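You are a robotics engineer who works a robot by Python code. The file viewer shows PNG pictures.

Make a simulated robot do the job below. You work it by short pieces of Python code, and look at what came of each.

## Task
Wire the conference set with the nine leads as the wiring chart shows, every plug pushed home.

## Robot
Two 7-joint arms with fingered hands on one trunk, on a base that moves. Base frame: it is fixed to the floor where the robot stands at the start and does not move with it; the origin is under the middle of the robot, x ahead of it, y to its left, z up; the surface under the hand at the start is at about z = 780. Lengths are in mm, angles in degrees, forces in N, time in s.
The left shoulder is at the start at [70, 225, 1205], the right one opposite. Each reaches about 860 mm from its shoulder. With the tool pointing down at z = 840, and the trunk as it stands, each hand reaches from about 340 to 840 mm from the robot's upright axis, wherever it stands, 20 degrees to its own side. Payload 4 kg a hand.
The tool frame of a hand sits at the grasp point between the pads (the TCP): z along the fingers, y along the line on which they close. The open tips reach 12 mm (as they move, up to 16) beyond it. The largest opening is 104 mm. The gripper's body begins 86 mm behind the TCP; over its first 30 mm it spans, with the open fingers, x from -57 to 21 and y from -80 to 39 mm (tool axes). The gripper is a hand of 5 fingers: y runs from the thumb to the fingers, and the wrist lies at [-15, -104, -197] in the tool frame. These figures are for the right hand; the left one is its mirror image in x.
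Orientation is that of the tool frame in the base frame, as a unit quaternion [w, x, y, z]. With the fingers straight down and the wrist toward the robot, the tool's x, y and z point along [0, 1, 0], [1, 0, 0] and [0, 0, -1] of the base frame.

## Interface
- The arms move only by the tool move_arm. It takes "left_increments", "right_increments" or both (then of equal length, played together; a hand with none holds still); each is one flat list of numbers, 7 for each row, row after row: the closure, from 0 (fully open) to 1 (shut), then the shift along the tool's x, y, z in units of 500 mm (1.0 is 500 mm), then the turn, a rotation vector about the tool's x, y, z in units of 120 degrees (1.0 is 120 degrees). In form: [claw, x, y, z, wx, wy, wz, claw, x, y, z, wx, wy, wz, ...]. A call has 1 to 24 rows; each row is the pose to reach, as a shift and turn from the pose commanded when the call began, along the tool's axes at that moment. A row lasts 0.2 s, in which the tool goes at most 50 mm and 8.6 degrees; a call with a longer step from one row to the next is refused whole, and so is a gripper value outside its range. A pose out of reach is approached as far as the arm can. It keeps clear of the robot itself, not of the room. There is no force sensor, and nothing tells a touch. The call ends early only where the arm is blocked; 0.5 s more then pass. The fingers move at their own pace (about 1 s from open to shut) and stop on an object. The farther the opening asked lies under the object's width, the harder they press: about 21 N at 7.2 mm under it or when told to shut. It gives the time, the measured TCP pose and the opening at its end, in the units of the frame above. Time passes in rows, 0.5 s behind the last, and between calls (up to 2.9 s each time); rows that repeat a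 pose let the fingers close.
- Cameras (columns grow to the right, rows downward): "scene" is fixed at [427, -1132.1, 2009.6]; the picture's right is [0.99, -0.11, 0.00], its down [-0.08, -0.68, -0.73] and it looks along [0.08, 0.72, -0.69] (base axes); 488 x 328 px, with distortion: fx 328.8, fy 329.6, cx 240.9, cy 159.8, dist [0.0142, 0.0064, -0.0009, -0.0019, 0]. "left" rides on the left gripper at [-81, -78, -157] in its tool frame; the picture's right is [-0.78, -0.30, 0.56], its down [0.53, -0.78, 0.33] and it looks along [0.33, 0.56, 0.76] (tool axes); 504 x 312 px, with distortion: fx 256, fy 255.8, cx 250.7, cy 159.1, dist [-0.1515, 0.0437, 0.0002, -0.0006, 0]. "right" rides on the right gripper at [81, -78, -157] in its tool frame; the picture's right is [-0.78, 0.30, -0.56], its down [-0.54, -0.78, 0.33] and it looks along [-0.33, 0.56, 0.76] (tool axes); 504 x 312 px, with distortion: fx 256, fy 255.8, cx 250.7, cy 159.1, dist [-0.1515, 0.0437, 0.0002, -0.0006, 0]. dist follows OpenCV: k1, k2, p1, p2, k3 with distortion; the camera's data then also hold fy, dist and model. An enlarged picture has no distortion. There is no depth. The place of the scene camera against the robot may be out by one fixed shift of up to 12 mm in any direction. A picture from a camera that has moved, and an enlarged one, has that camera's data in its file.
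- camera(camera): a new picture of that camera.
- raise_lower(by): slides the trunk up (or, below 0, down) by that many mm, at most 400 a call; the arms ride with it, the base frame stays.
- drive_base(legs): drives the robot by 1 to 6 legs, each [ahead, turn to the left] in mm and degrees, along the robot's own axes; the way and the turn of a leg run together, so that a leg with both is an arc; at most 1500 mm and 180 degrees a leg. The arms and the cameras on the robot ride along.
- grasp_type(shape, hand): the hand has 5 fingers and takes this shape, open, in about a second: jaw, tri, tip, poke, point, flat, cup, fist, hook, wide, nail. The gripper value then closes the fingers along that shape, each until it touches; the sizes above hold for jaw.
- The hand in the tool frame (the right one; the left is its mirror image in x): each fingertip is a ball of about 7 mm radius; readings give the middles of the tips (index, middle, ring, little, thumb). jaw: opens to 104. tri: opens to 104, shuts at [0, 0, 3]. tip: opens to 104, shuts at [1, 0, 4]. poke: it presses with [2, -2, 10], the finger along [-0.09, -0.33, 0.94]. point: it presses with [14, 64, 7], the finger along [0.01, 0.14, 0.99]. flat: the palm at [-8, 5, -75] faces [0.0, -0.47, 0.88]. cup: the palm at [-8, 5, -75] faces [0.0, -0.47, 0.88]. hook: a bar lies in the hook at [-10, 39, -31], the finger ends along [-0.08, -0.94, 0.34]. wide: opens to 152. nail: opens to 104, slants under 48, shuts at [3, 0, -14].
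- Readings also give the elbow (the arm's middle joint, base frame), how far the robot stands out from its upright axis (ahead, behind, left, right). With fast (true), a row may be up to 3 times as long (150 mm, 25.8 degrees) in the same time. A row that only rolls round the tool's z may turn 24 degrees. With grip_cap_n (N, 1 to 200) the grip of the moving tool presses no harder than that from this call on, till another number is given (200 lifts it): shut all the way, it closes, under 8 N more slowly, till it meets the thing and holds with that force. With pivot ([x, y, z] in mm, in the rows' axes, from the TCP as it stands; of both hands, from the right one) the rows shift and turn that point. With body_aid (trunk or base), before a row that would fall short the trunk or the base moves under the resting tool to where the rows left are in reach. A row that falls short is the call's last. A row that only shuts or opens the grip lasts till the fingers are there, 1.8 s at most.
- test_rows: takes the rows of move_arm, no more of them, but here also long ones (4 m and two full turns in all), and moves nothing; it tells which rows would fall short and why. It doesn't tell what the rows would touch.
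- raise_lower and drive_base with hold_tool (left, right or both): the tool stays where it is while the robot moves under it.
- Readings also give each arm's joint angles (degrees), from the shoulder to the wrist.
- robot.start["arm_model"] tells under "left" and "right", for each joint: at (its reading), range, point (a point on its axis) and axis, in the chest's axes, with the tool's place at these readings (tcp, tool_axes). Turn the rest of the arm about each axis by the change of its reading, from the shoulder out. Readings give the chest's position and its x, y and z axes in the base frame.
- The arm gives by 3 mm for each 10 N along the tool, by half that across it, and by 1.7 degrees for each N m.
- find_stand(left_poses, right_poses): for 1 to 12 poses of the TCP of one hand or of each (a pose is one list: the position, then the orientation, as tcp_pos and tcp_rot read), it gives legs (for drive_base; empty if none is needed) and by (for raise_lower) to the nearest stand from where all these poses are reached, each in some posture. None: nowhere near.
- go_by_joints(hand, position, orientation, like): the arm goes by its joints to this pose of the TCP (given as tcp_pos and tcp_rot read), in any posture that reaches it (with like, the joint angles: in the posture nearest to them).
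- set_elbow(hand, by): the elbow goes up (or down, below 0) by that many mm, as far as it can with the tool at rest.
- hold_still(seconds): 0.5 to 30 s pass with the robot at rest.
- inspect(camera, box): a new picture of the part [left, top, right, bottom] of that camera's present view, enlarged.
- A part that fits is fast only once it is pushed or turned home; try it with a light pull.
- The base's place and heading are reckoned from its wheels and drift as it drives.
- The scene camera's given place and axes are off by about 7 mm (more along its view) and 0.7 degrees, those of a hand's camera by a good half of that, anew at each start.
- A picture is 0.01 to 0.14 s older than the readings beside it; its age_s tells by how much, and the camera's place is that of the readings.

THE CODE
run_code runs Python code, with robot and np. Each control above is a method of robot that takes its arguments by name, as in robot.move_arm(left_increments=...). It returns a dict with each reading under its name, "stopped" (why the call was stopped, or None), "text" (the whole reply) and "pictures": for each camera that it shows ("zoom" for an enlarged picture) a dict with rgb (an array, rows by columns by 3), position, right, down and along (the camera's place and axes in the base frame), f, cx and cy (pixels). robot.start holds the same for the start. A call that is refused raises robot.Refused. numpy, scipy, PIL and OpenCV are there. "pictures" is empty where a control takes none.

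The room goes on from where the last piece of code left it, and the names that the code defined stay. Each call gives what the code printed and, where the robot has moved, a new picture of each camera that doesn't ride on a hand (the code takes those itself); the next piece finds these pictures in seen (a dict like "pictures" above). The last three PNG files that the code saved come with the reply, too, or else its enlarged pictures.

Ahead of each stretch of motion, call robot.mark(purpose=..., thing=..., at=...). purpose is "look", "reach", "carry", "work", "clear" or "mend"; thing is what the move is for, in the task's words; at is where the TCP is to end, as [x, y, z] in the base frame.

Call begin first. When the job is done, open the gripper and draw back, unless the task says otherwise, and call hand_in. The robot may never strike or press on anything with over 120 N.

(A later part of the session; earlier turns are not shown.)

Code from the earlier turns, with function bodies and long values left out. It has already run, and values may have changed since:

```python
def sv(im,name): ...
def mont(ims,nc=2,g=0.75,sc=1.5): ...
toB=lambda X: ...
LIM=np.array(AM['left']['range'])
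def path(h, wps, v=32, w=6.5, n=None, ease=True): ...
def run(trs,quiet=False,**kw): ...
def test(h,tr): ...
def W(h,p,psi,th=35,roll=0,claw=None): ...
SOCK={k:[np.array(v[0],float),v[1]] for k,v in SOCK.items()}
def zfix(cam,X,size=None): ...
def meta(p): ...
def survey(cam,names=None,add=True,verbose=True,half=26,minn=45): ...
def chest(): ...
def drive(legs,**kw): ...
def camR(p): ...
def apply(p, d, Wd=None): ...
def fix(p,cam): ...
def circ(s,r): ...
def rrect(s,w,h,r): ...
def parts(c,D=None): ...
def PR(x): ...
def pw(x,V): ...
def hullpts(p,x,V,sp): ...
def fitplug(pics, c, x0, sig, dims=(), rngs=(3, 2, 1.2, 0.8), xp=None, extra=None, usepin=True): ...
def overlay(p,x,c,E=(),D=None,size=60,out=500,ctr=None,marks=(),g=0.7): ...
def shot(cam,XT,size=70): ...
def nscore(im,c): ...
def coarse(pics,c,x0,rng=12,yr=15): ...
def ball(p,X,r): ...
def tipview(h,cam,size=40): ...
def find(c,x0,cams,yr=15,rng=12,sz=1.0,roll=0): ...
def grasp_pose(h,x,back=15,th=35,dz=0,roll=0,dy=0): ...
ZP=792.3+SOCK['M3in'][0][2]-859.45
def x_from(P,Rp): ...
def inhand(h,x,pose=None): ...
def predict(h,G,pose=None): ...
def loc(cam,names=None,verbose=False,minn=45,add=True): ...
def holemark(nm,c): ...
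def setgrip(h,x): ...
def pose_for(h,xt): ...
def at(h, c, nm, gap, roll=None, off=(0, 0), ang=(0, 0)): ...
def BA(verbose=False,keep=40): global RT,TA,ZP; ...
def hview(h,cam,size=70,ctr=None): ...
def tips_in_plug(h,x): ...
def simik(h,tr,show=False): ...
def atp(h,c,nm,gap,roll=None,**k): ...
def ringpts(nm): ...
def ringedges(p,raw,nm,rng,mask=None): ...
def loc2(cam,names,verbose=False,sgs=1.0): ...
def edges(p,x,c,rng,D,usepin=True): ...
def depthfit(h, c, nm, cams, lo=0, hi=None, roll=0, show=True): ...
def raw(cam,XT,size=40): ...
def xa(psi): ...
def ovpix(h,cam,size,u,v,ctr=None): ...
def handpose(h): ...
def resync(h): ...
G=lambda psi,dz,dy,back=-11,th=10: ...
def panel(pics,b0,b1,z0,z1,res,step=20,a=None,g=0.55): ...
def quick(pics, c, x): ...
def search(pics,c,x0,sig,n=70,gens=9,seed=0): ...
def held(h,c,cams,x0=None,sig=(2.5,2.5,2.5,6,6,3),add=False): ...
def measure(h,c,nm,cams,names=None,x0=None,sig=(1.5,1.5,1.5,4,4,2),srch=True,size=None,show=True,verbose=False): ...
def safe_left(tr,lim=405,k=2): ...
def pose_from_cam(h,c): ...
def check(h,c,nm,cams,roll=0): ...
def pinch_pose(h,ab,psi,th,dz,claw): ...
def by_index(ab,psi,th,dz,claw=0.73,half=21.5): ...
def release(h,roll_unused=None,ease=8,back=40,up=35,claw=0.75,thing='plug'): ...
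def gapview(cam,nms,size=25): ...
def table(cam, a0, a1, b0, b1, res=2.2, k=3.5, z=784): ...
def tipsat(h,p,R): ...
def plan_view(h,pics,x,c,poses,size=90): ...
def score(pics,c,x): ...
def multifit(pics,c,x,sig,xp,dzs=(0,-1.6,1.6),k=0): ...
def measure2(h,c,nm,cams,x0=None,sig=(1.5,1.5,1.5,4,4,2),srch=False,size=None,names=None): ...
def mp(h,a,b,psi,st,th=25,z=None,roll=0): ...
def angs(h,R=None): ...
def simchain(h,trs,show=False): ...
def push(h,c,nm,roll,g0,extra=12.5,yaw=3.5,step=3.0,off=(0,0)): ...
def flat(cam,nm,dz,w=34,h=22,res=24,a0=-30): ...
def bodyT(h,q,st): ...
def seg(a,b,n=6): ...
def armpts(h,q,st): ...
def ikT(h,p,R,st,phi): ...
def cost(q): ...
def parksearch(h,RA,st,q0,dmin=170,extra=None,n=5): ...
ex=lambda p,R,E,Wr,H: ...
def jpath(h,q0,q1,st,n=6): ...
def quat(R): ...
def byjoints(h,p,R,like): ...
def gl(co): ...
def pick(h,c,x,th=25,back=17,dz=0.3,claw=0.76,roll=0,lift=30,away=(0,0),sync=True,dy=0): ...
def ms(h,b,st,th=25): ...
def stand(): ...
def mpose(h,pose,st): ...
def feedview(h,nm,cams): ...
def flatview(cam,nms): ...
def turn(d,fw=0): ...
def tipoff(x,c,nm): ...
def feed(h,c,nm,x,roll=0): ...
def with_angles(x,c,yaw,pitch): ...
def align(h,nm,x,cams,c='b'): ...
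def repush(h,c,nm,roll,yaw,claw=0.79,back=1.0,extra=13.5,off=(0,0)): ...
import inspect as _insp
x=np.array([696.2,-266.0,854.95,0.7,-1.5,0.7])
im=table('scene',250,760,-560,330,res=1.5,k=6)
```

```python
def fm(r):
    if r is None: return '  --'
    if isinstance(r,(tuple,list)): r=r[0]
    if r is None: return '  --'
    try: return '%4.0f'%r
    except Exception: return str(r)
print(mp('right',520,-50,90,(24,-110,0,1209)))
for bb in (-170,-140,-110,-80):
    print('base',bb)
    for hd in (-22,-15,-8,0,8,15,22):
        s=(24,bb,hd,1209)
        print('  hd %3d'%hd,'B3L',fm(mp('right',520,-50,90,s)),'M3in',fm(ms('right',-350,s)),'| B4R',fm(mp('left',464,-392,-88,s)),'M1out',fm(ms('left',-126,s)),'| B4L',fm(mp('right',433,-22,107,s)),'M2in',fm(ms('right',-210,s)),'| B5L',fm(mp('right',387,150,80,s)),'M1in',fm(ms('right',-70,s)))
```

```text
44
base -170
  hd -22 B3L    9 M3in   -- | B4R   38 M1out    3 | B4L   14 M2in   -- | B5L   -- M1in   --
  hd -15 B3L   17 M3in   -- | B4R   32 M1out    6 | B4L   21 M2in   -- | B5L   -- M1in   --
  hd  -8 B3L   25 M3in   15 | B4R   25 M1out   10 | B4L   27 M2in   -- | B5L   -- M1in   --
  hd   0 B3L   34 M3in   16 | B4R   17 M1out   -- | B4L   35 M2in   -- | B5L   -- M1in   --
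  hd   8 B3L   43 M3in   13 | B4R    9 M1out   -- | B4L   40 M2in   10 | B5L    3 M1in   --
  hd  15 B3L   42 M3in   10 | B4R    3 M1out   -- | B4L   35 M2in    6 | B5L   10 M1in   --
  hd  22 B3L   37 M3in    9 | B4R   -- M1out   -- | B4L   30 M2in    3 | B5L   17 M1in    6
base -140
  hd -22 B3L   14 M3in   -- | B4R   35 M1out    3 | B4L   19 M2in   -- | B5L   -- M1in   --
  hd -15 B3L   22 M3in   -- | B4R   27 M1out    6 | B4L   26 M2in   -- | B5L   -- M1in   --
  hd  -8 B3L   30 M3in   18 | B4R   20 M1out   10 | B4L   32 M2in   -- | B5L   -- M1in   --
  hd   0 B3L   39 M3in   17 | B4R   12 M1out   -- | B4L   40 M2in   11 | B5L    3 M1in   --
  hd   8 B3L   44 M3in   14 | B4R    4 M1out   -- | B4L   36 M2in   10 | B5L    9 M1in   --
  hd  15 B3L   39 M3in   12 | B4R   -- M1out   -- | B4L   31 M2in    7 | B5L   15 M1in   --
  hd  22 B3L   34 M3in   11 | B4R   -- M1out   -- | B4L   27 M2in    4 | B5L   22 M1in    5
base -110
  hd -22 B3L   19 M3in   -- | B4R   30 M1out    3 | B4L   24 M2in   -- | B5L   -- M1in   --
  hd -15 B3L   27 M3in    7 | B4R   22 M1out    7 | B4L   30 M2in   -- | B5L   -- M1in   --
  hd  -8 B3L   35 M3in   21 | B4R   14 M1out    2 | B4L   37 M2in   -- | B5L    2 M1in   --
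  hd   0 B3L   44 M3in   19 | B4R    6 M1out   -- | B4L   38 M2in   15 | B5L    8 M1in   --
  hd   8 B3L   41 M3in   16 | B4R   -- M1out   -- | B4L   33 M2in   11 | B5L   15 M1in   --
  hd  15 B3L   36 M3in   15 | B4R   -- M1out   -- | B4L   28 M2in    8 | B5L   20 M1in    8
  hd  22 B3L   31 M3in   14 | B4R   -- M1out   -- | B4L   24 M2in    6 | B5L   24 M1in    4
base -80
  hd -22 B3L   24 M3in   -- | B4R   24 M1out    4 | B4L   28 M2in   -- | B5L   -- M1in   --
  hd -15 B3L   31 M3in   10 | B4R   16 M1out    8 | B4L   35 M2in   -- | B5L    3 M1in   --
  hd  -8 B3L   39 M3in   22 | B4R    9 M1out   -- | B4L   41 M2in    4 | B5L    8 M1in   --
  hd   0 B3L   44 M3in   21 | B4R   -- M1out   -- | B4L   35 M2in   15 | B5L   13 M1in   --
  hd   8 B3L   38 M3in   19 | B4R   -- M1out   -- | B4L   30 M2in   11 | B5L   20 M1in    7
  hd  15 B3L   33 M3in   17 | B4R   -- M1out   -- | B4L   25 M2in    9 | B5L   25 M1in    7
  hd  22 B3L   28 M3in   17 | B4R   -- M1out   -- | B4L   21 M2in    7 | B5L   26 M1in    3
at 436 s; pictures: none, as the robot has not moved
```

```python
for (p,psi) in (((450,-170,1000),-85),((470,-200,1000),-80),((440,-130,1000),-90)):
    tr=path('left',[W('left',np.array([620,-255,950.]),-15,30,0,0.76),W('left',np.array(p,float),psi,33,0,0.76)])
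    print(len(tr)); print(simik('left',tr)); print(test('left',tr))
```

```text
17
left q min [  48.    9.  -64.   70.    6. -105.   43.] max [ 57.  83. -54. 125.  85. -38. 139.] elbow b max 69 z min 1034 end [  48.   83.  -55.  121.   85.  -38.   43.   54.   69. 1180.]
[[  56.3     9.29  -64.25   70.37    6.03 -104.28  139.31  324.5  -182.16 1034.05  562.16 -381.76 1046.58]
 [  56.36   13.58  -64.22   78.72    7.63 -105.27  136.28  317.99 -158.44 1036.3   543.22 -370.22 1066.37]
 [  56.72   18.72  -63.94   87.97   10.11 -105.47  132.48  309.11 -130.58 1041.71  519.44 -353.98 1090.06]
 [  56.8    23.56  -63.42   95.71   12.68 -104.32  128.91  298.19 -105.31 1047.04  496.59 -336.46 1107.79]
 [  56.14   28.26  -62.74  102.14   14.94 -101.73  125.48  283.96  -82.12 1050.13  474.8  -317.88 1117.06]
 [  55.36   33.01  -61.89  107.71   17.48  -98.28  121.93  267.84  -59.91 1054.18  454.55 -298.03 1124.32]
 [  54.54   37.9   -60.8   112.53   20.45  -94.07  118.18  249.9   -38.46 1059.89  435.86 -276.9  1130.91]
 [  53.67   42.96  -59.53  116.59   23.88  -89.07  114.16  230.06  -17.93 1067.37  418.75 -254.68 1136.83]
 [  52.75   48.2   -58.17  119.87   27.83  -83.32  109.78  208.39    1.35 1076.82  403.24 -231.59 1142.05]
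 [  51.8    53.58  -56.82  122.37   32.34  -76.86  104.88  185.18   18.92 1088.35  389.32 -207.84 1146.54]
 [  50.87   59.05  -55.63  124.06   37.52  -69.81   99.26  160.97   34.3  1101.96  376.96 -183.63 1150.29]
 [  50.03   64.49  -54.78  124.96   43.52  -62.39   92.59  136.59   46.99 1117.34  366.12 -159.19 1153.29]
 [  49.38   69.76  -54.41  125.11   50.66  -54.94   84.43  113.04   56.68 1133.85  356.72 -134.72 1155.5 ]
 [  48.97   74.65  -54.56  124.56   59.41  -48.02   74.18   91.3    63.34 1150.38  348.68 -110.42 1156.93]
 [  48.65   78.97  -55.03  123.39   70.28  -42.34   61.23   72.15   67.29 1165.58  341.9   -86.49 1157.55]
 [  48.25   81.82  -55.31  122.13   80.12  -39.34   49.4    59.47   68.89 1175.7   337.47  -68.44 1157.46]
 [  47.94   83.09  -55.36  121.4    85.4   -38.38   43.01   53.83   69.35 1180.18  335.49  -59.57 1157.23]]
every row is in reach
left fingertips at the last pose, as now bent (base frame): [[496.0, -43.0, 1013.0], [465.0, -24.0, 1035.0], [456.0, -9.0, 1033.0], [450.0, 4.0, 1032.0], [458.0, -55.0, 1014.0]]
{'stopped': None, 'text': 'every row is in reach\nleft fingertips at the last pose, as now bent (base frame): [[496.0, -43.0, 1013.0], [465.0, -24.0, 1035.0], [456.0, -9.0, 1033.0], [450.0, 4.0, 1032.0], [458.0, -55.0, 1014.0]]', 'every row is in reach': '', 'left fingertips at the last pose, as now bent (base frame)': [[496.0, -43.0, 1013.0], [465.0, -24.0, 1035.0], [456.0, -9.0, 1033.0], [450.0, 4.0, 1032.0], [458.0, -55.0, 1014.0]], 'pictures': {}}
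16
left q min [  49.    9.  -64.   70.    6. -105.   62.] max [ 57.  77. -55. 125.  69. -44. 139.] elbow b max 65 z min 1034 end [  49.   77.  -55.  124.   69.  -44.   62.   83.   65. 1157.]
[[  56.3     9.33  -64.25   70.46    6.04 -104.3   139.29  324.42 -181.92 1034.02  561.95 -381.67 1046.73]
 [  56.35   13.68  -64.23   78.93    7.66 -105.31  136.24  317.74 -157.86 1036.27  542.64 -369.94 1066.7 ]
 [  56.69   18.88  -63.94   88.26   10.17 -105.48  132.41  308.67 -129.71 1041.73  518.53 -353.46 1090.44]
 [  56.76   23.76  -63.4    96.     12.76 -104.25  128.8   297.6  -104.31 1047.1   495.59 -335.74 1108.14]
 [  56.13   28.46  -62.7   102.4    15.06 -101.57  125.3   283.38  -81.14 1050.39  473.95 -317.04 1117.63]
 [  55.41   33.17  -61.82  107.92   17.65  -98.09  121.69  267.5   -59.18 1054.66  453.91 -297.39 1125.28]
 [  54.65   37.95  -60.74  112.67   20.65  -93.87  117.9   250.04  -38.21 1060.44  435.5  -276.82 1132.22]
 [  53.86   42.83  -59.49  116.66   24.09  -88.94  113.85  230.99  -18.36 1067.78  418.74 -255.52 1138.4 ]
 [  53.02   47.82  -58.18  119.89   28.01  -83.32  109.47  210.46    0.11 1076.8   403.67 -233.7  1143.78]
 [  52.17   52.88  -56.9   122.35   32.45  -77.08  104.6   188.76   16.86 1087.53  390.28 -211.56 1148.32]
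 [  51.34   57.95  -55.79  124.06   37.47  -70.35   99.06  166.4    31.52 1099.89  378.54 -189.3  1152.  ]
 [  50.6    62.94  -54.99  125.05   43.22  -63.33   92.6   144.11   43.74 1113.59  368.43 -167.13 1154.78]
 [  50.02   67.72  -54.63  125.34   49.91  -56.33   84.84  122.71   53.31 1128.07  359.87 -145.24 1156.62]
 [  49.65   72.13  -54.75  125.02   57.91  -49.79   75.34  103.05   60.26 1142.46  352.78 -123.84 1157.48]
 [  49.46   75.17  -55.1   124.41   65.18  -45.44   66.57   89.52   63.96 1152.77  348.27 -107.81 1157.47]
 [  49.34   76.55  -55.27  123.99   69.21  -43.6    61.66   83.34   65.34 1157.49  346.31  -99.97 1157.23]]
every row is in reach
left fingertips at the last pose, as now bent (base frame): [[521.0, -66.0, 1013.0], [489.0, -50.0, 1035.0], [478.0, -35.0, 1033.0], [472.0, -23.0, 1032.0], [484.0, -81.0, 1014.0]]
{'stopped': None, 'text': 'every row is in reach\nleft fingertips at the last pose, as now bent (base frame): [[521.0, -66.0, 1013.0], [489.0, -50.0, 1035.0], [478.0, -35.0, 1033.0], [472.0, -23.0, 1032.0], [484.0, -81.0, 1014.0]]', 'every row is in reach': '', 'left fingertips at the last pose, as now bent (base frame)': [[521.0, -66.0, 1013.0], [489.0, -50.0, 1035.0], [478.0, -35.0, 1033.0], [472.0, -23.0, 1032.0], [484.0, -81.0, 1014.0]], 'pictures': {}}
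17
left q min [  47.    9.  -64.   71.    6. -105.   19.] max [ 57.  87. -54. 124. 105. -38. 139.] elbow b max 70 z min 1034 end [  47.   87.  -55.  115.  105.  -39.   19.   38.   70. 1194.]
[[  56.3     9.41  -64.25   70.6     6.07 -104.31  139.23  324.33 -181.51 1034.07  561.67 -381.47 1047.09]
 [  56.38   13.9   -64.2    79.32    7.76 -105.31  136.02  317.49 -156.68 1036.59  541.78 -369.26 1067.98]
 [  56.76   19.27  -63.86   88.93   10.4  -105.42  132.02  308.03 -127.61 1042.41  516.83 -352.02 1092.66]
 [  56.71   24.35  -63.25   96.89   13.04 -103.98  128.27  295.97 -101.33 1047.56  492.81 -333.35 1110.04]
 [  55.9    29.33  -62.53  103.47   15.44 -101.    124.66  280.3   -77.04 1050.67  470.06 -313.4  1118.52]
 [  55.03   34.46  -61.55  109.13   18.25  -97.08  120.84  262.44  -53.43 1055.37  449.14 -291.5  1125.68]
 [  54.11   39.83  -60.3   113.93   21.58  -92.22  116.74  242.22  -30.48 1062.14  430.05 -267.76 1132.15]
 [  53.11   45.45  -58.86  117.83   25.51  -86.4   112.25  219.58   -8.54 1071.23  412.8  -242.42 1137.91]
 [  52.06   51.32  -57.34  120.79   30.11  -79.67  107.22  194.71   11.81 1082.89  397.39 -215.77 1142.96]
 [  51.01   57.37  -55.92  122.77   35.48  -72.12  101.41  168.17   29.83 1097.23  383.81 -188.06 1147.27]
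 [  50.04   63.47  -54.83  123.74   41.84  -63.98   94.42  140.98   44.77 1114.03  372.   -159.57 1150.84]
 [  49.3    69.4   -54.28  123.73   49.58  -55.68   85.67  114.5    56.08 1132.49  361.89 -130.55 1153.67]
 [  48.87   74.89  -54.38  122.78   59.35  -47.95   74.33   90.17   63.6  1151.14  353.37 -101.28 1155.74]
 [  48.57   79.65  -54.84  120.97   71.87  -41.82   59.54   69.16   67.75 1168.04  346.34  -72.   1157.04]
 [  47.91   83.48  -55.02  118.43   87.01  -38.46   41.44   52.12   69.47 1181.79  340.66  -42.94 1157.58]
 [  47.05   85.81  -54.82  116.04   99.24  -38.17   26.54   41.83   69.81 1190.18  337.1   -20.9  1157.46]
 [  46.58   86.78  -54.69  114.72  105.09  -38.75   19.25   37.6    69.8  1193.74  335.55  -10.01 1157.23]]
every row is in reach
left fingertips at the last pose, as now bent (base frame): [[477.0, -8.0, 1013.0], [449.0, 13.0, 1035.0], [440.0, 29.0, 1033.0], [436.0, 43.0, 1032.0], [438.0, -17.0, 1014.0]]
{'stopped': None, 'text': 'every row is in reach\nleft fingertips at the last pose, as now bent (base frame): [[477.0, -8.0, 1013.0], [449.0, 13.0, 1035.0], [440.0, 29.0, 1033.0], [436.0, 43.0, 1032.0], [438.0, -17.0, 1014.0]]', 'every row is in reach': '', 'left fingertips at the last pose, as now bent (base frame)': [[477.0, -8.0, 1013.0], [449.0, 13.0, 1035.0], [440.0, 29.0, 1033.0], [436.0, 43.0, 1032.0], [438.0, -17.0, 1014.0]], 'pictures': {}}
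at 436 s; pictures: scene
```

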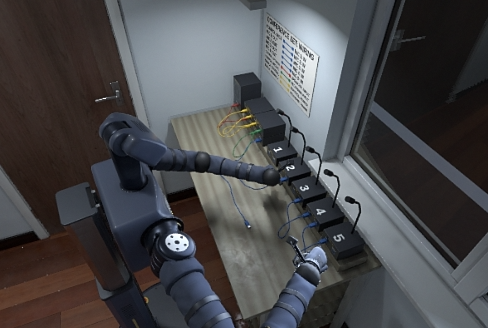

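```python
import io,contextlib
def quiet(f,*a,**k):
    with contextlib.redirect_stdout(io.StringIO()):
        return f(*a,**k)
def restand(p,s0,s1):
    d=np.radians(s1[2]-s0[2]); v=np.array(p[:2])-np.array(s0[:2])
    return np.array([s1[0]+np.cos(d)*v[0]-np.sin(d)*v[1], s1[1]+np.sin(d)*v[0]+np.cos(d)*v[1]]+list(p[2:]))
s0=stand(); s1=(24,-105,-12,1209)
for (pn,psin) in (((480,230,1000),-90),((500,200,1000),-90),((520,200,1020),-80),((520,200,1020),-60),((520,180,1040),-95)):
    p=restand(pn,s1,s0); psi=psin+(s0[2]-s1[2])
    tr=path('left',[W('left',np.array([610,-240,950.]),-12,30,0,0.76),W('left',p,psi,33,0,0.76)])
    Q=quiet(simik,'left',tr)
    print(pn,psin,'now',p.round(),round(psi),len(tr),'q',Q[-1,:7].round(),'elbow new',restand(Q[-1,7:10],s0,s1).round(),'wrist new',restand(Q[-1,10:13],s0,s1).round(), quiet(test,'left',tr)['text'][:30])
```

```text
(480, 230, 1000) -90 now [ 328.  -18. 1000.] -69 17 q [ -5. 134. -51. 122.  64.  29.  80.] elbow new [ 223.  335. 1427.] wrist new [ 376.  350. 1157.] every row is in reach
left fin
(500, 200, 1000) -90 now [ 357.  -39. 1000.] -69 16 q [ 45. 112. -68. 123. 118. -18.  15.] elbow new [ 134.  421. 1291.] wrist new [ 396.  320. 1157.] every row is in reach
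left fin
(520, 200, 1020) -80 now [ 376.  -32. 1020.] -59 16 q [ 29. 117. -53. 126.  91. -12.  55.] elbow new [ 149.  407. 1332.] wrist new [ 396.  300. 1177.] every row is in reach
left fin
(520, 200, 1020) -60 now [ 376.  -32. 1020.] -39 16 q [ 39. 113. -59. 136.  42. -33. 116.] elbow new [ 140.  417. 1305.] wrist new [ 370.  252. 1177.] every row is in reach
left fin
(520, 180, 1040) -95 now [ 383.  -50. 1040.] -74 15 q [ 49. 108. -61. 120. 117. -30.  19.] elbow new [ 148.  425. 1273.] wrist new [ 426.  309. 1197.] every row is in reach
left fin
at 436 s; pictures: scene
```

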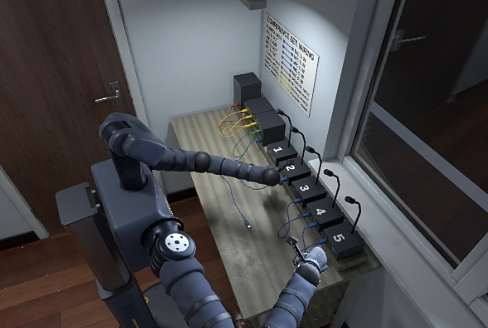

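```python
for bb in (-160,-135):
  for aa in (24,0):
    for th in (22,26,31):
        print(bb,aa,th,[fm(ms('right',-70,(aa,bb,hd,1209),th=th)) for hd in (12,15,18,21,24,27)])
for zc in (1150,1260):
    print(zc,[fm(ms('right',-70,(24,-150,hd,zc),th=26)) for hd in (12,15,18,21,24,27)])
print({k:(v if False else None) for k,v in {}.items()}, LIM)
```

```text
-160 24 22 ['  --', '  --', '  --', '   7', '   5', '   3']
-160 24 26 ['  --', '  --', '  --', '   6', '   4', '   2']
-160 24 31 ['  --', '  --', '   7', '   6', '   4', '   2']
-160 0 22 ['  --', '  --', '  --', '  --', '  --', '   7']
-160 0 26 ['  --', '  --', '  --', '  --', '   7', '   5']
-160 0 31 ['  --', '  --', '  --', '  --', '   8', '   6']
-135 24 22 ['  --', '  --', '   8', '   6', '   4', '   2']
-135 24 26 ['  --', '   4', '   6', '   4', '   3', '  --']
-135 24 31 ['  --', '   9', '   7', '   5', '   3', '   2']
-135 0 22 ['  --', '  --', '  --', '   3', '   8', '   6']
-135 0 26 ['  --', '  --', '  --', '   8', '   6', '   5']
-135 0 31 ['  --', '  --', '   5', '   9', '   7', '   5']
1150 ['  --', '   6', '   3', '  --', '  --', '  --']
1260 ['  --', '  --', '  --', '  --', '   9', '   8']
{} [[ -66.  170.]
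 [ -23.  147.]
 [-147.  147.]
 [   2.  144.]
 [-164.  164.]
 [-115.  115.]
 [-172.  172.]]
at 436 s; pictures: none, as the robot has not moved
```

```python
s1=(24,-110,-12,1209)
for (pn,psin) in (((560,110,1020),-95),((560,120,1020),-60),((560,130,1020),-40),((560,130,1000),-25),((540,160,1000),-40)):
    p=restand(pn,s1,s0); psi=psin+(s0[2]-s1[2])
    tr=path('left',[W('left',np.array([610,-240,950.]),-5,30,0,0.76),W('left',p,psi,33,0,0.76)])
    Q=quiet(simik,'left',tr)
    print(pn,psin,'now',p.round(),round(psi),len(tr),'q',Q[-1,:7].round(),'elbow new',restand(Q[-1,7:10],s0,s1).round(),'wrist new',restand(Q[-1,10:13],s0,s1).round(), quiet(test,'left',tr)['text'][:22])
```

```text
(560, 110, 1020) -95 now [ 443.  -97. 1020.] -74 16 q [ 49.  93. -56. 119.  90. -35.  44.] elbow new [ 215.  417. 1217.] wrist new [ 466.  239. 1177.] every row is in reach

(560, 120, 1020) -60 now [ 440.  -88. 1020.] -39 13 q [ 48.  92. -55. 135.  42. -57. 113.] elbow new [ 221.  416. 1212.] wrist new [ 410.  172. 1177.] every row is in reach

(560, 130, 1020) -40 now [ 436.  -78. 1020.] -19 13 q [ 57.  83. -63. 138.  35. -82. 132.] elbow new [ 258.  403. 1185.] wrist new [ 401.  127. 1177.] every row is in reach

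(560, 130, 1000) -25 now [ 436.  -78. 1000.] -4 13 q [ 66.  74. -76. 137.  32. -99. 147.] elbow new [ 304.  379. 1169.] wrist new [ 407.   86. 1157.] every row is in reach

(540, 160, 1000) -40 now [ 407.  -57. 1000.] -19 14 q [ 52.  92. -65. 140.  32. -73. 135.] elbow new [ 219.  416. 1211.] wrist new [ 381.  157. 1157.] every row is in reach
at 436 s; pictures: scene
```

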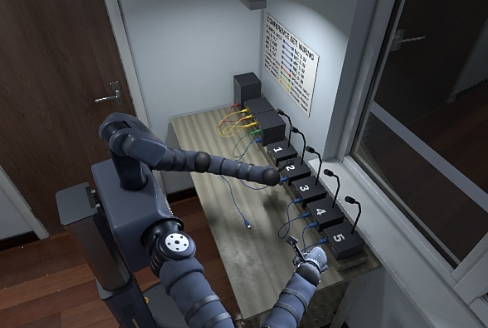

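```python
s1=(22,-125,-10,1209)
p=restand((560,95,1020),s1,s0); psi=-95+(s0[2]-s1[2])
tr=path('left',[W('left',np.array([610,-240,950.]),-8,30,0,0.76),W('left',p,psi,33,0,0.76)])
r=quiet(test,'left',tr); print(r['text'][:22])
assert r['text'].startswith('every')
robot.mark(purpose='clear',thing='blue plug in MIC 2 OUT',at=[float(v) for v in toB(p)])
run({'left':tr})
robot.mark(purpose='reach',thing='loose blue plug for MIC 3 IN',at=[float(v) for v in toB(np.array([520,-50,830.]))])
r=drive([[0,-98.8],[-368,0]])
print(r['text'][:300] if r else None)
print(stand())
im=table('scene',250,760,-560,330,res=1.5,k=6); sv(im,'a.png')
```

```text
every row is in reach

left t=439.9 T=[ 458.4  -110.48 1019.9 ] meas-cmd(T)=[-0.51  0.73 -0.1 ] rot(T)=[ 0.09  0.1  -0.23] w=25.4 q=[ 42  88 -47 118  88 -39  45] elbowT=[  31.   70. 1199.]
None [58.1, -117.2, -76.8] [553.0, 270.0, 621.0, 619.0]
left t=447.0 T=[ 331.38 -626.89 1018.7 ] meas-cmd(T)=[0. 0. 0.] rot(T)=[0. 0. 0.] w=25.4 q=[ 42  88 -47 118  88 -39  45] elbowT=[ 579. -234. 1196.]
right t=447.0 T=[-284.27 -606.71  984.8 ] meas-cmd(T)=[0. 0. 0.] rot(T)=[0. 0. 0.] w=24.9 q=[ 69  88 -81 116  96 -32  31] elbowT=[-527. -223. 1202.]
clock: 447.0
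left_tcp_pos: [474.2, -527.2, 1018.7]
left_tcp_rot: [0.043, 0.947, 0.153, -0.279]
left_gripper_width: 25.4
left_shape: nail
left_fingertips: [[-2.0, 20.1, -14.1], [8.8, -3.3, -46.9], [25.1, -7.2, -54.8], [36.5, -7.9, -62.2], [-1.9, -19.7, -15.1]]
left_joint angles: [42.1, 87.8, -46.6, 1
(np.float64(26.70435706251479), np.float64(-132.50704628010433), np.float64(-90.66489688848252), np.float64(1207.3))
at 447 s; pictures: scene, a.png
```

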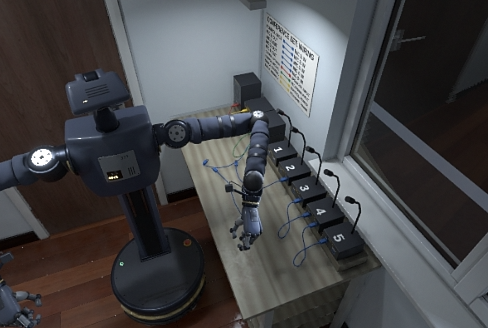

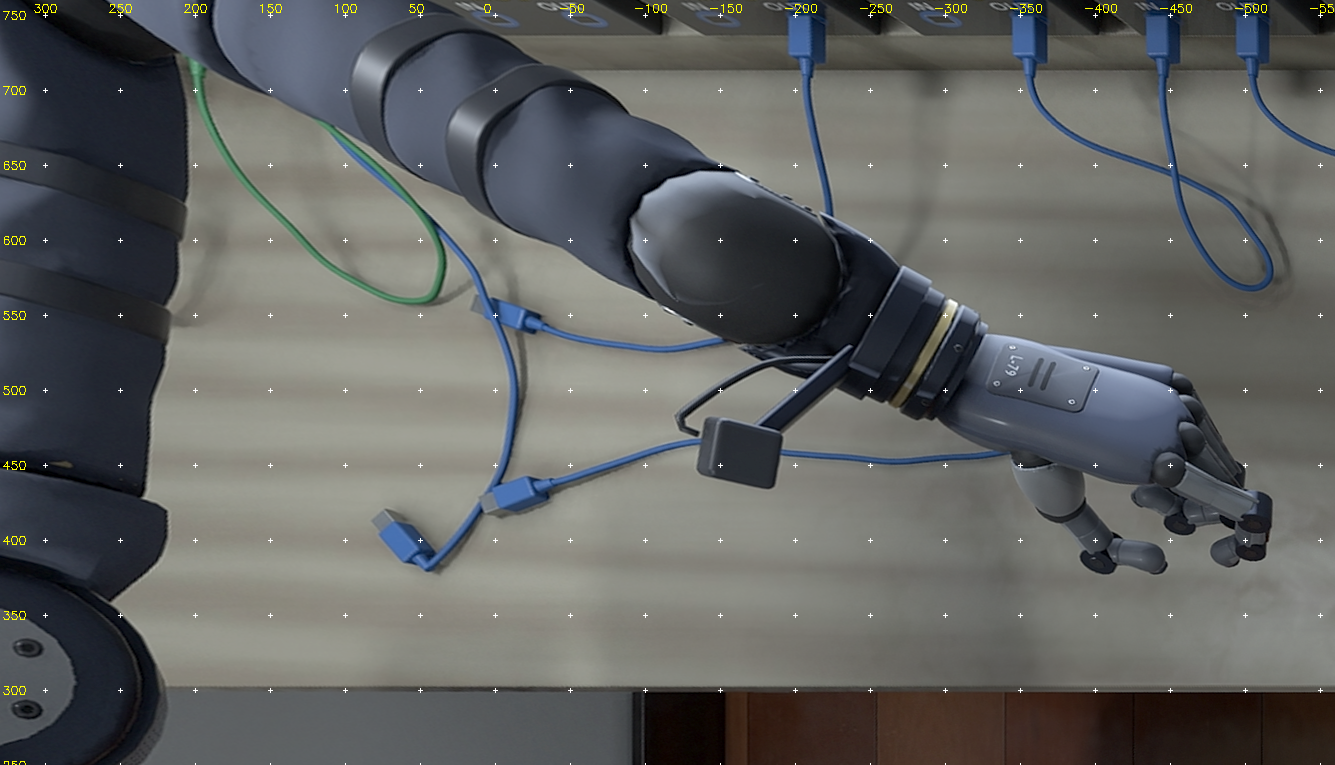

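```python
im=table('scene',350,680,-140,130,res=3.5,k=6); sv(im,'a.png')
im2=raw('scene',np.array([545,-10,790.]),size=70); print(type(im2))
sv(im2,'b.png')
```

```text
<class 'numpy.ndarray'>
at 447 s; pictures: a.png, b.png
```

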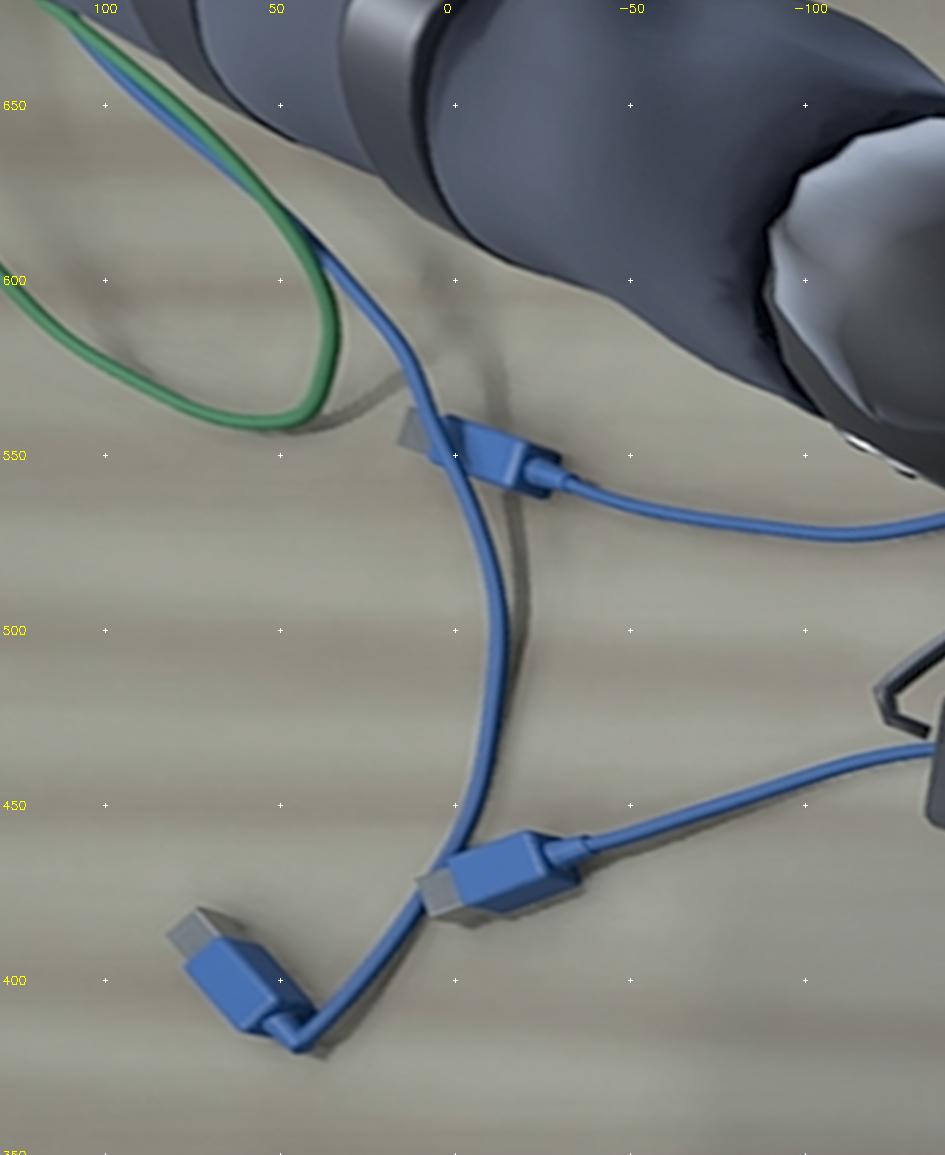

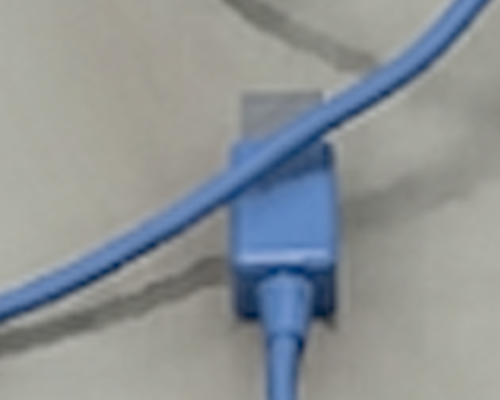

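```python
turn(80.5)
print(stand())
```

```text
None [61.7, -119.1, 4.0] [553.0, 270.0, 620.0, 620.0]
left t=450.9 T=[ 566.02   86.74 1020.3 ] meas-cmd(T)=[0. 0. 0.] rot(T)=[0. 0. 0.] w=25.4 q=[ 42  88 -47 118  88 -39  44] elbowT=[ 221.  398. 1196.]
right t=450.9 T=[ 443.89 -517.72  985.5 ] meas-cmd(T)=[0. 0. 0.] rot(T)=[0. 0. 0.] w=24.9 q=[ 69  88 -81 116  96 -32  31] elbowT=[  25. -696. 1199.]
chi2 727.5 TA 13.78 stands [ 2.19 -2.31 -0.2   2.2  -2.21 -0.48  2.42 -2.58 -0.33  2.48 -1.96 -0.3   2.58 -0.95 -0.46  2.03 -1.51 -0.35  8.67 -3.49 -0.24  8.22 -4.15 -0.23  7.7  -4.97
 -0.3   8.74 -3.98 -0.28 10.24 -4.06 -0.52  8.66 -4.61 -0.31] Cmics [719.68  41.   854.54] len 559.5 worst rms 0.93
left [-0.55 -1.79 -6.79 -0.06 -0.03 -0.14] +- [0.33 0.36 0.68 0.04 0.03 0.04]
right [-1.39  3.68  4.06 -0.19 -0.35 -0.34] +- [0.44 0.41 0.72 0.05 0.03 0.05]
scene [ 5.68 13.3  -7.74  0.21 -0.    0.61] +- [3.25 2.47 1.82 0.07 0.11 0.11]
stand [  27.6 -131.9   -9.9 1207.3]
(np.float64(27.589306268216408), np.float64(-131.86477990592695), np.float64(-9.930179558043337), np.float64(1207.3))
at 451 s; pictures: scene, 5393_zoom.png, 5394_zoom.png, 5395_zoom.png
```

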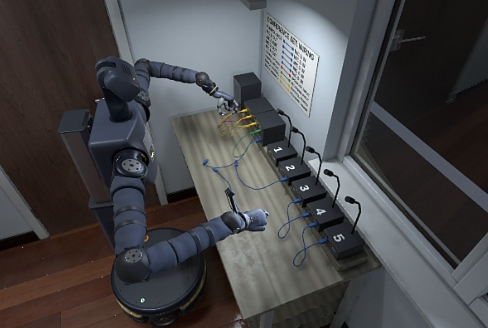

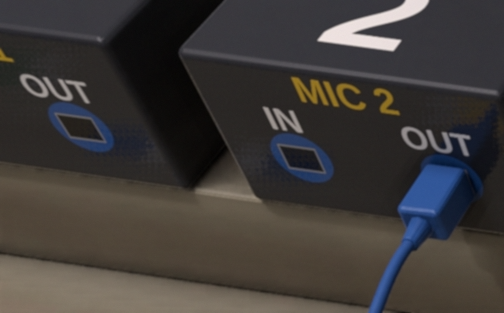

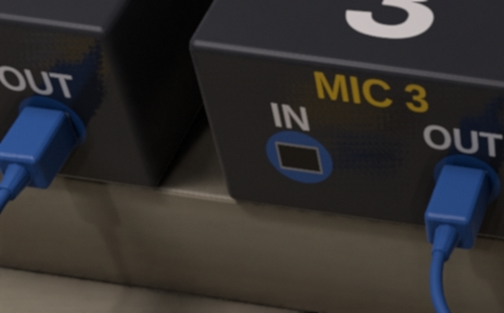

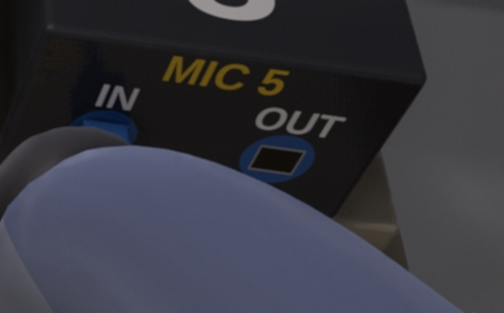

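```python
print({k:np.round(v,1) if not isinstance(v,list) else [np.round(u,1) for u in v] for k,v in SOCK.items() if k in ('M3in','M1in','M1out','M2in')})
quiet(loc,'scene',add=False); quiet(loc,'left',add=False)
x=find('b',[560,-10,ZP,72],['scene','left'],15,14)
print(x)
im=table('scene',350,680,-140,130,res=2.5,k=6); sv(im,'b.png')
```

```text
Traceback (most recent call last):
  File "code226", line 1, in <module>
    print({k:np.round(v,1) if not isinstance(v,list) else [np.round(u,1) for u in v] for k,v in SOCK.items() if k in ('M3in','M1in','M1out','M2in')})
                                                           ~~~~~~~~^^^^^
numpy._core._exceptions._UFuncNoLoopError: ufunc 'multiply' did not contain a loop with signature matching types (dtype('<U1'), dtype('float64')) -> None
at 451 s; pictures: none, as the robot has not moved
```

```python
print({k:SOCK[k] for k in ('M3in','M1in','M1out','M2in')})
quiet(loc,'scene',add=False); quiet(loc,'left',add=False)
x=find('b',[560,-10,ZP,72],['scene','left'],15,14)
print(x)
im=table('scene',350,680,-140,130,res=2.5,k=6); sv(im,'b.png')
```

```text
{'M3in': [array([ 719.7 , -355.8 ,  854.53]), 'b'], 'M1in': [array([719.68, -75.96, 854.53]), 'b'], 'M1out': [array([ 719.69, -132.04,  854.53]), 'b'], 'M2in': [array([ 719.71, -215.89,  854.53]), 'b']}
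plug [564.45   4.66 787.06  71.33  -0.6    1.28] +- [0.21 0.22 0.36 0.66 1.16 1.14] [36, 17, 23, 1]
(array([564.45,   4.66, 787.06,  71.33,  -0.6 ,   1.28]), [array([[[153, 151, 140],
        [152, 151, 140],
        [152, 151, 140],
        ...,
        [116, 127, 146],
        [111, 124, 145],
        [105, 121, 145]],

       [[152, 151, 140],
        [152, 151, 140],
        [152, 150, 139],
        ...,
        [112, 124, 144],
        [107, 122, 144],
        [102, 119, 145]],

       [[152, 151, 140],
        [152, 151, 140],
        [152, 150, 139],
        ...,
        [107, 122, 143],
        [103, 119, 144],
        [ 99, 116, 145]],

       ...,

       [[ 20,  48,  91],
        [ 18,  45,  87],
        [ 16,  44,  84],
        ...,
        [162, 162, 153],
        [162, 162, 153],
        [162, 162, 153]],

       [[ 16,  42,  84],
        [ 13,  41,  81],
        [ 13,  41,  79],
        ...,
        [162, 162, 153],
        [162, 162, 153],
        [162, 162, 153]],

       [[ 16,  41,  80],
        [ 13,  39,  78],
        [ 18,  41,  76],
        ...,
        [162, 162, 153],
        [162, 162, 153],
        [162, 162, 153]]], shape=(400, 500, 3), dtype=uint8), array([[[166, 161, 150],
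        [166, 161, 151],
        [166, 161, 151],
        ...,
        [171, 166, 155],
        [171, 166, 155],
        [171, 166, 155]],

       [[167, 162, 151],
        [166, 162, 151],
        [166, 161, 150],
        ...,
        [170, 165, 154],
        [170, 165, 154],
        [170, 165, 154]],

       [[167, 162, 151],
        [167, 162, 151],
        [166, 161, 150],
        ...,
        [170, 165, 153],
        [170, 165, 154],
        [170, 165, 153]],

       ...,

       [[169, 162, 152],
        [169, 163, 152],
        [170, 163, 153],
        ...,
        [160, 154, 146],
        [159, 153, 146],
        [159, 153, 145]],

       [[169, 162, 152],
        [169, 163, 152],
        [170, 163, 153],
        ...,
        [160, 155, 146],
        [159, 154, 146],
        [159, 153, 146]],

       [[169, 162, 152],
        [169, 163, 153],
        [170, 163, 153],
        ...,
        [161, 155, 147],
        [160, 155, 147],
        [159, 154, 146]]], shape=(400, 500, 3), dtype=uint8)])
at 451 s; pictures: b.png
```

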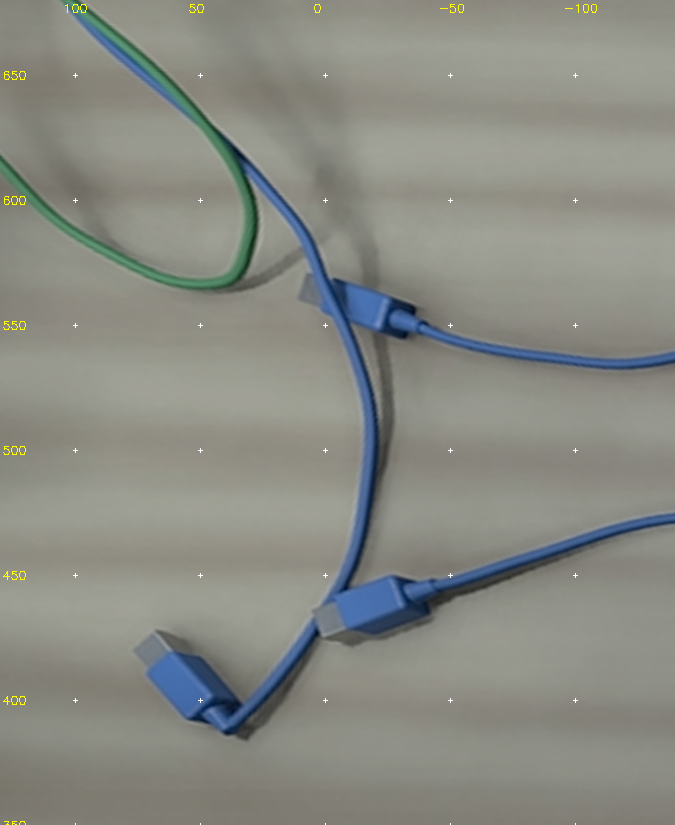

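```python
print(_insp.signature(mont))
x,ims=find('b',[559,-10,ZP,72],['left','scene'],6,4)
sv(np.hstack(ims),'a.png')
sv(table('left',480,640,-100,60,res=4,k=4),'b.png')
```

```text
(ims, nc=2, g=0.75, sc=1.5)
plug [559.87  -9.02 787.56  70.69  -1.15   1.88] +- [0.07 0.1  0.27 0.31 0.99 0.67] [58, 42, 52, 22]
at 451 s; pictures: a.png, b.png
```

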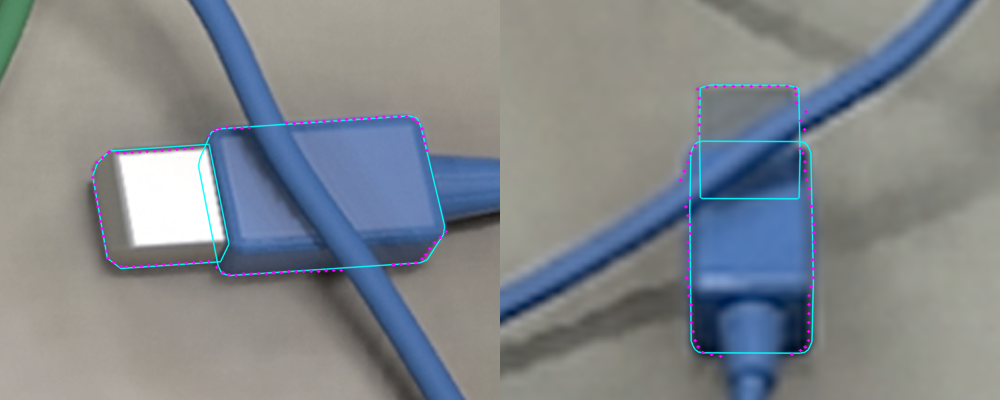

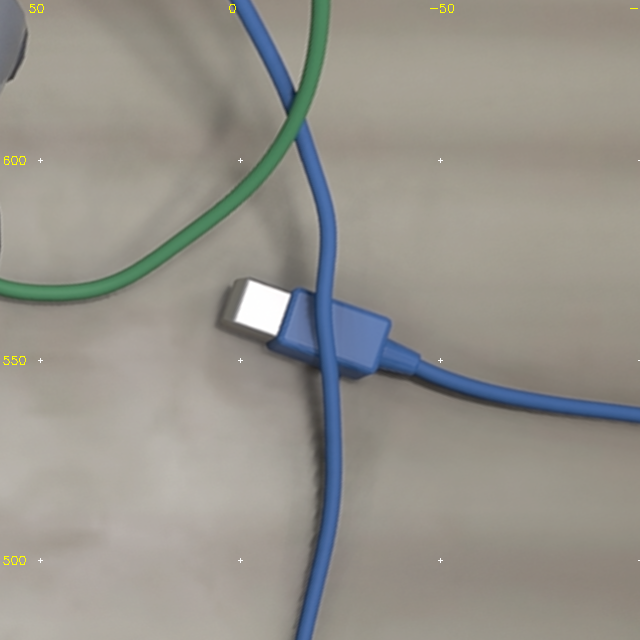

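```python
import dis
def showfn(f):
    out=[];line=None
    for ins in dis.get_instructions(f):
        ln=ins.positions.lineno if ins.positions else None
        if ln!=line: out.append('\n%s:'%ln); line=ln
        if ins.opname in('RESUME','PUSH_NULL','POP_TOP','COPY_FREE_VARS','MAKE_CELL'): continue
        a=ins.argrepr
        if ins.opname.startswith('LOAD'): out.append(a.replace(' + NULL','').replace('|self',''))
        elif ins.opname.startswith('STORE'): out.append('->'+a)
        elif ins.opname.startswith('CALL'): out.append('call%s'%ins.arg)
        elif ins.opname=='BINARY_OP': out.append(a)
        else: out.append(ins.opname.lower()[:10]+(str(ins.arg) if ins.opname.startswith('BUILD') else ''))
    print(' '.join(out))
showfn(pick); showfn(grasp_pose); showfn(path); showfn(W)
```

```text
1: 
2: sync to_bool pop_jump_i resync h call1 
3: grasp_pose h, x back, th dz, roll dy call7 unpack_seq ->p, R CMD h binary_sub 0 binary_sub ->p0 
4: p0 2 binary_sub p 2 binary_sub - ->hi, hi 12 compare_op pop_jump_i p 0 0 min hi 16 call2 build_list3 + R, claw build_tupl3 build_list1 jump_forwa build_list0 p build_list0 (0, 0, 4) list_exten + R, claw build_tupl3 p, R claw build_tupl3 build_list2 + ->w 
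5: path h w 10 6 False ('v', 'w', 'ease') call5 ->tr simik h tr call2 ->o 
6: h 'left' compare_op pop_jump_i o None None build_slic2 8 build_tupl2 binary_sub max call0 405 compare_op pop_jump_i print 'ELBOW' call1 return_con 
7: tr p, R 1.0 build_tupl3 build_list1 += ->tr 
8: run h tr build_map1 8 ('grip_cap_n',) call2 ->r print ST h '_fingertips' + binary_sub 0 binary_sub ST h '_fingertips' + binary_sub 4 binary_sub call2 
9: x build_list0 (0, 0, 0.5, 0, 0, 0) list_exten + ->xs xs None 3 copy copy copy binary_sli Rz x 3 binary_sub call1 0 dy 0 build_list3 @ += swap swap swap -> 
10: inhand h xs p build_list0 (0, 0, 1.0) list_exten + R build_tupl2 call3 GR_ h -> toB away 0 binary_sub away 1 binary_sub 0 build_list3 call1 ->aw 
11: robot mark 'carry' NAME c binary_sub ' lead' + p 0 0 lift build_list3 + get_iter v swap build_list0 swap get_iter for_iter ->v float v call1 list_appen jump_backw end_for swap ->v ('purpose', 'thing', 'at') call3 
12: run h, p R 1.0 build_tupl3 build_list1 (0.2, 0.55, 1) get_iter k swap build_list0 swap get_iter for_iter ->k p 0 0 lift k * build_list3 + aw k * k * + R 1.0 build_tupl3 list_appen jump_backw end_for swap ->k + build_map1 200 ('grip_cap_n',) call2 ->r return_con 
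None: swap 
11: swap ->v reraise 
None: swap 
12: swap ->k reraise

8: 
9: RT ori h, x 3 binary_sub th, roll call4 @ ->R RT Rz x 3 binary_sub call1 @ build_list0 (1, 0, 0) list_exten @ ->d toB x 0 binary_sub x 1 binary_sub ZP 0.7 + dz + build_list3 call1 back, d * - RT Rz x 3 binary_sub call1 @ 0 dy 0 build_list3 @ + ->P 
10: P, R PC h binary_sub @ - R build_tupl2 return_val

7: 
9: CMD h binary_sub 0 binary_sub build_list1 ->P CMD h binary_sub 1 binary_sub build_list1 ->Rs CLAW h binary_sub build_list1 ->C 
10: wps get_iter for_iter ->x 
11: P append np array x 0 binary_sub float call2 call1 Rs append x 1 binary_sub call1 C append len x call1 2 compare_op pop_jump_i x 2 binary_sub pop_jump_i x 2 binary_sub jump_forwa C -1 binary_sub call1 jump_backw 
10: end_for 
12: np array P call1 ->P range len P call1 1 - call1 get_iter i swap build_list0 swap get_iter for_iter ->i max np linalg norm P i 1 + binary_sub P i binary_sub - call1 v / np linalg norm rv Rs, i binary_sub T Rs, i 1 + binary_sub @ call1 call1 w / 0.001 call3 list_appen jump_backw end_for ->d ->i 
13: np r_ 0 np cumsum d call1 build_tupl2 binary_sub ->s 
14: len P call1 2 compare_op pop_jump_i PchipInterpolator s P call2 jump_forwa P s build_tupl2 <code object <lambda> at 0x7f5379fab210, file "code15", line 14> make_funct set_functi ->fp 
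15: Slerp s Rot from_matrix np array Rs call1 call1 call2 ->fr 
16: n copy to_bool pop_jump_i max 1 int np ceil s -1 binary_sub ease to_bool pop_jump_i s -1 binary_sub 2 compare_op pop_jump_i 2 jump_forwa 0 + call1 call1 call2 ->N 
17: nop 
18: ease to_bool pop_jump_i N 2 compare_op pop_jump_i 
19: np minimum 1 np minimum np arange 1 N 1 + call2 np arange N 0 -1 call3 call2 2.6 / call2 ->k np cumsum k call1 ->t, t t -1 binary_sub / s -1 binary_sub * ->t jump_forwa 
20: np arange 1 N 1 + call2 N / s -1 binary_sub * ->t 
21: np clip t 0 s -1 binary_sub call3 ->t, fp t call1 ->pp fr t call1 as_matrix call0 ->rr 
22: np linalg norm np diff np vstack P None 1 binary_sli pp build_list2 call1 0 ('axis',) call2 1 ('axis',) call2 max call0 ->dp 
23: max <code object <genexpr> at 0x7f5379f8e810, file "code15", line 23> make_funct zip Rs 0 binary_sub build_list1 list rr None -1 binary_sli call1 + rr call2 get_iter call0 call1 ->dr 
24: dp 48 compare_op pop_jump_i dr 8.3 compare_op pop_jump_i jump_forwa 
25: N 1 += ->N 
17: extended_a jump_backw 
26: list zip pp rr np interp t s C call3 call3 call1 return_val 
None: swap 
12: swap ->i reraise

52: toB p call1 RT ori h, psi th, roll call4 @ claw build_tupl3 return_val
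at 451 s; pictures: none, as the robot has not moved
```

```python
x=np.array([559.87,-9.02,787.3,70.7,0,0]); XB3=x.copy()
p,R=grasp_pose('right',x,40,26); ph=p+[0,0,24]
tr=path('right',[W('right',np.array([490,-220,915.]),76,29,0,0.76),(ph,R,0.76)])
Q=quiet(simik,'right',tr); print(len(tr),Q[:,:7].min(0).round(),Q[:,:7].max(0).round()); r=quiet(test,'right',tr); print(r['text'][:22])
assert r['text'].startswith('every')
robot.mark(purpose='reach',thing='loose blue plug for MIC 3 IN',at=[float(v) for v in p])
run({'right':tr})
quiet(loc,'right',add=False)
x,ims=find('b',list(XB3[:4]),['right','left'],4,4)
sv(np.hstack(ims),'a.png')
```

```text
19 [ 53.   1. -91.  83.  11. -73.  37.] [ 69.  87. -81. 131.  92. -32. 113.]
every row is in reach

right t=455.1 T=[546.97 -43.11 795.9 ] meas-cmd(T)=[-1.07 -0.91 -2.11] rot(T)=[0.18 0.03 0.14] w=24.9 q=[ 52   1 -90  83  10 -68 112] elbowT=[ 313. -396. 1004.]
plug [559.93  -8.99 786.79  71.75   1.28   2.  ] +- [0.09 0.06 0.22 0.34 0.89 0.7 ] [57, 41, 57, 42]
at 455 s; pictures: scene, a.png
```

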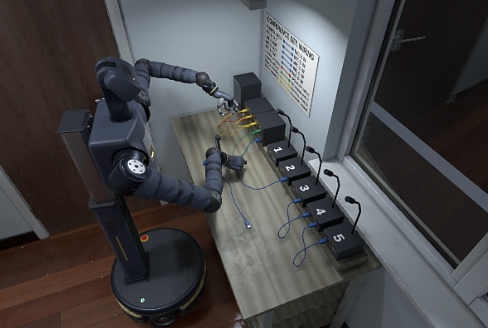

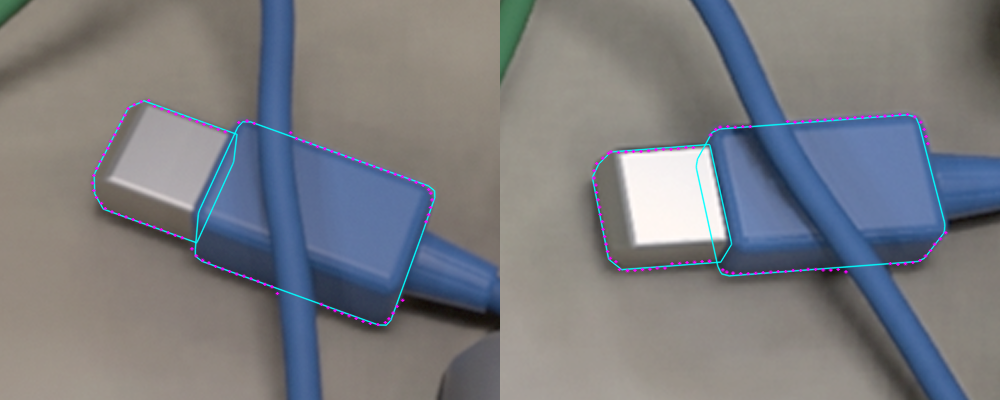

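```python
x=np.array([559.9,-9.0,787.1,71.2,0,0]); XB3=x.copy()
quiet(resync,'right')
g=lambda bk,dz: grasp_pose('right',x,bk,26,dz)+(0.76,)
tr=path('right',[g(39,12),g(36,3),g(27,1.3),g(18,0.5)],v=9,w=6,ease=False)
print(len(tr)); r=quiet(test,'right',tr); print(r['text'][:22])
run({'right':tr})
a=raw('right',np.array([554,-26,790.]),size=70); b=raw('left',np.array([554,-26,790.]),size=70)
sv(np.hstack([a,b]),'a.png')
```

```text
5
every row is in reach

right t=456.4 T=[555.26 -19.81 776.8 ] meas-cmd(T)=[-0.19  1.64  2.29] rot(T)=[-0.27  0.23  0.07] w=24.9 q=[ 51  -4 -91  75   9 -64 112] elbowT=[ 314. -367. 1000.]
at 456 s; pictures: scene, a.png
```

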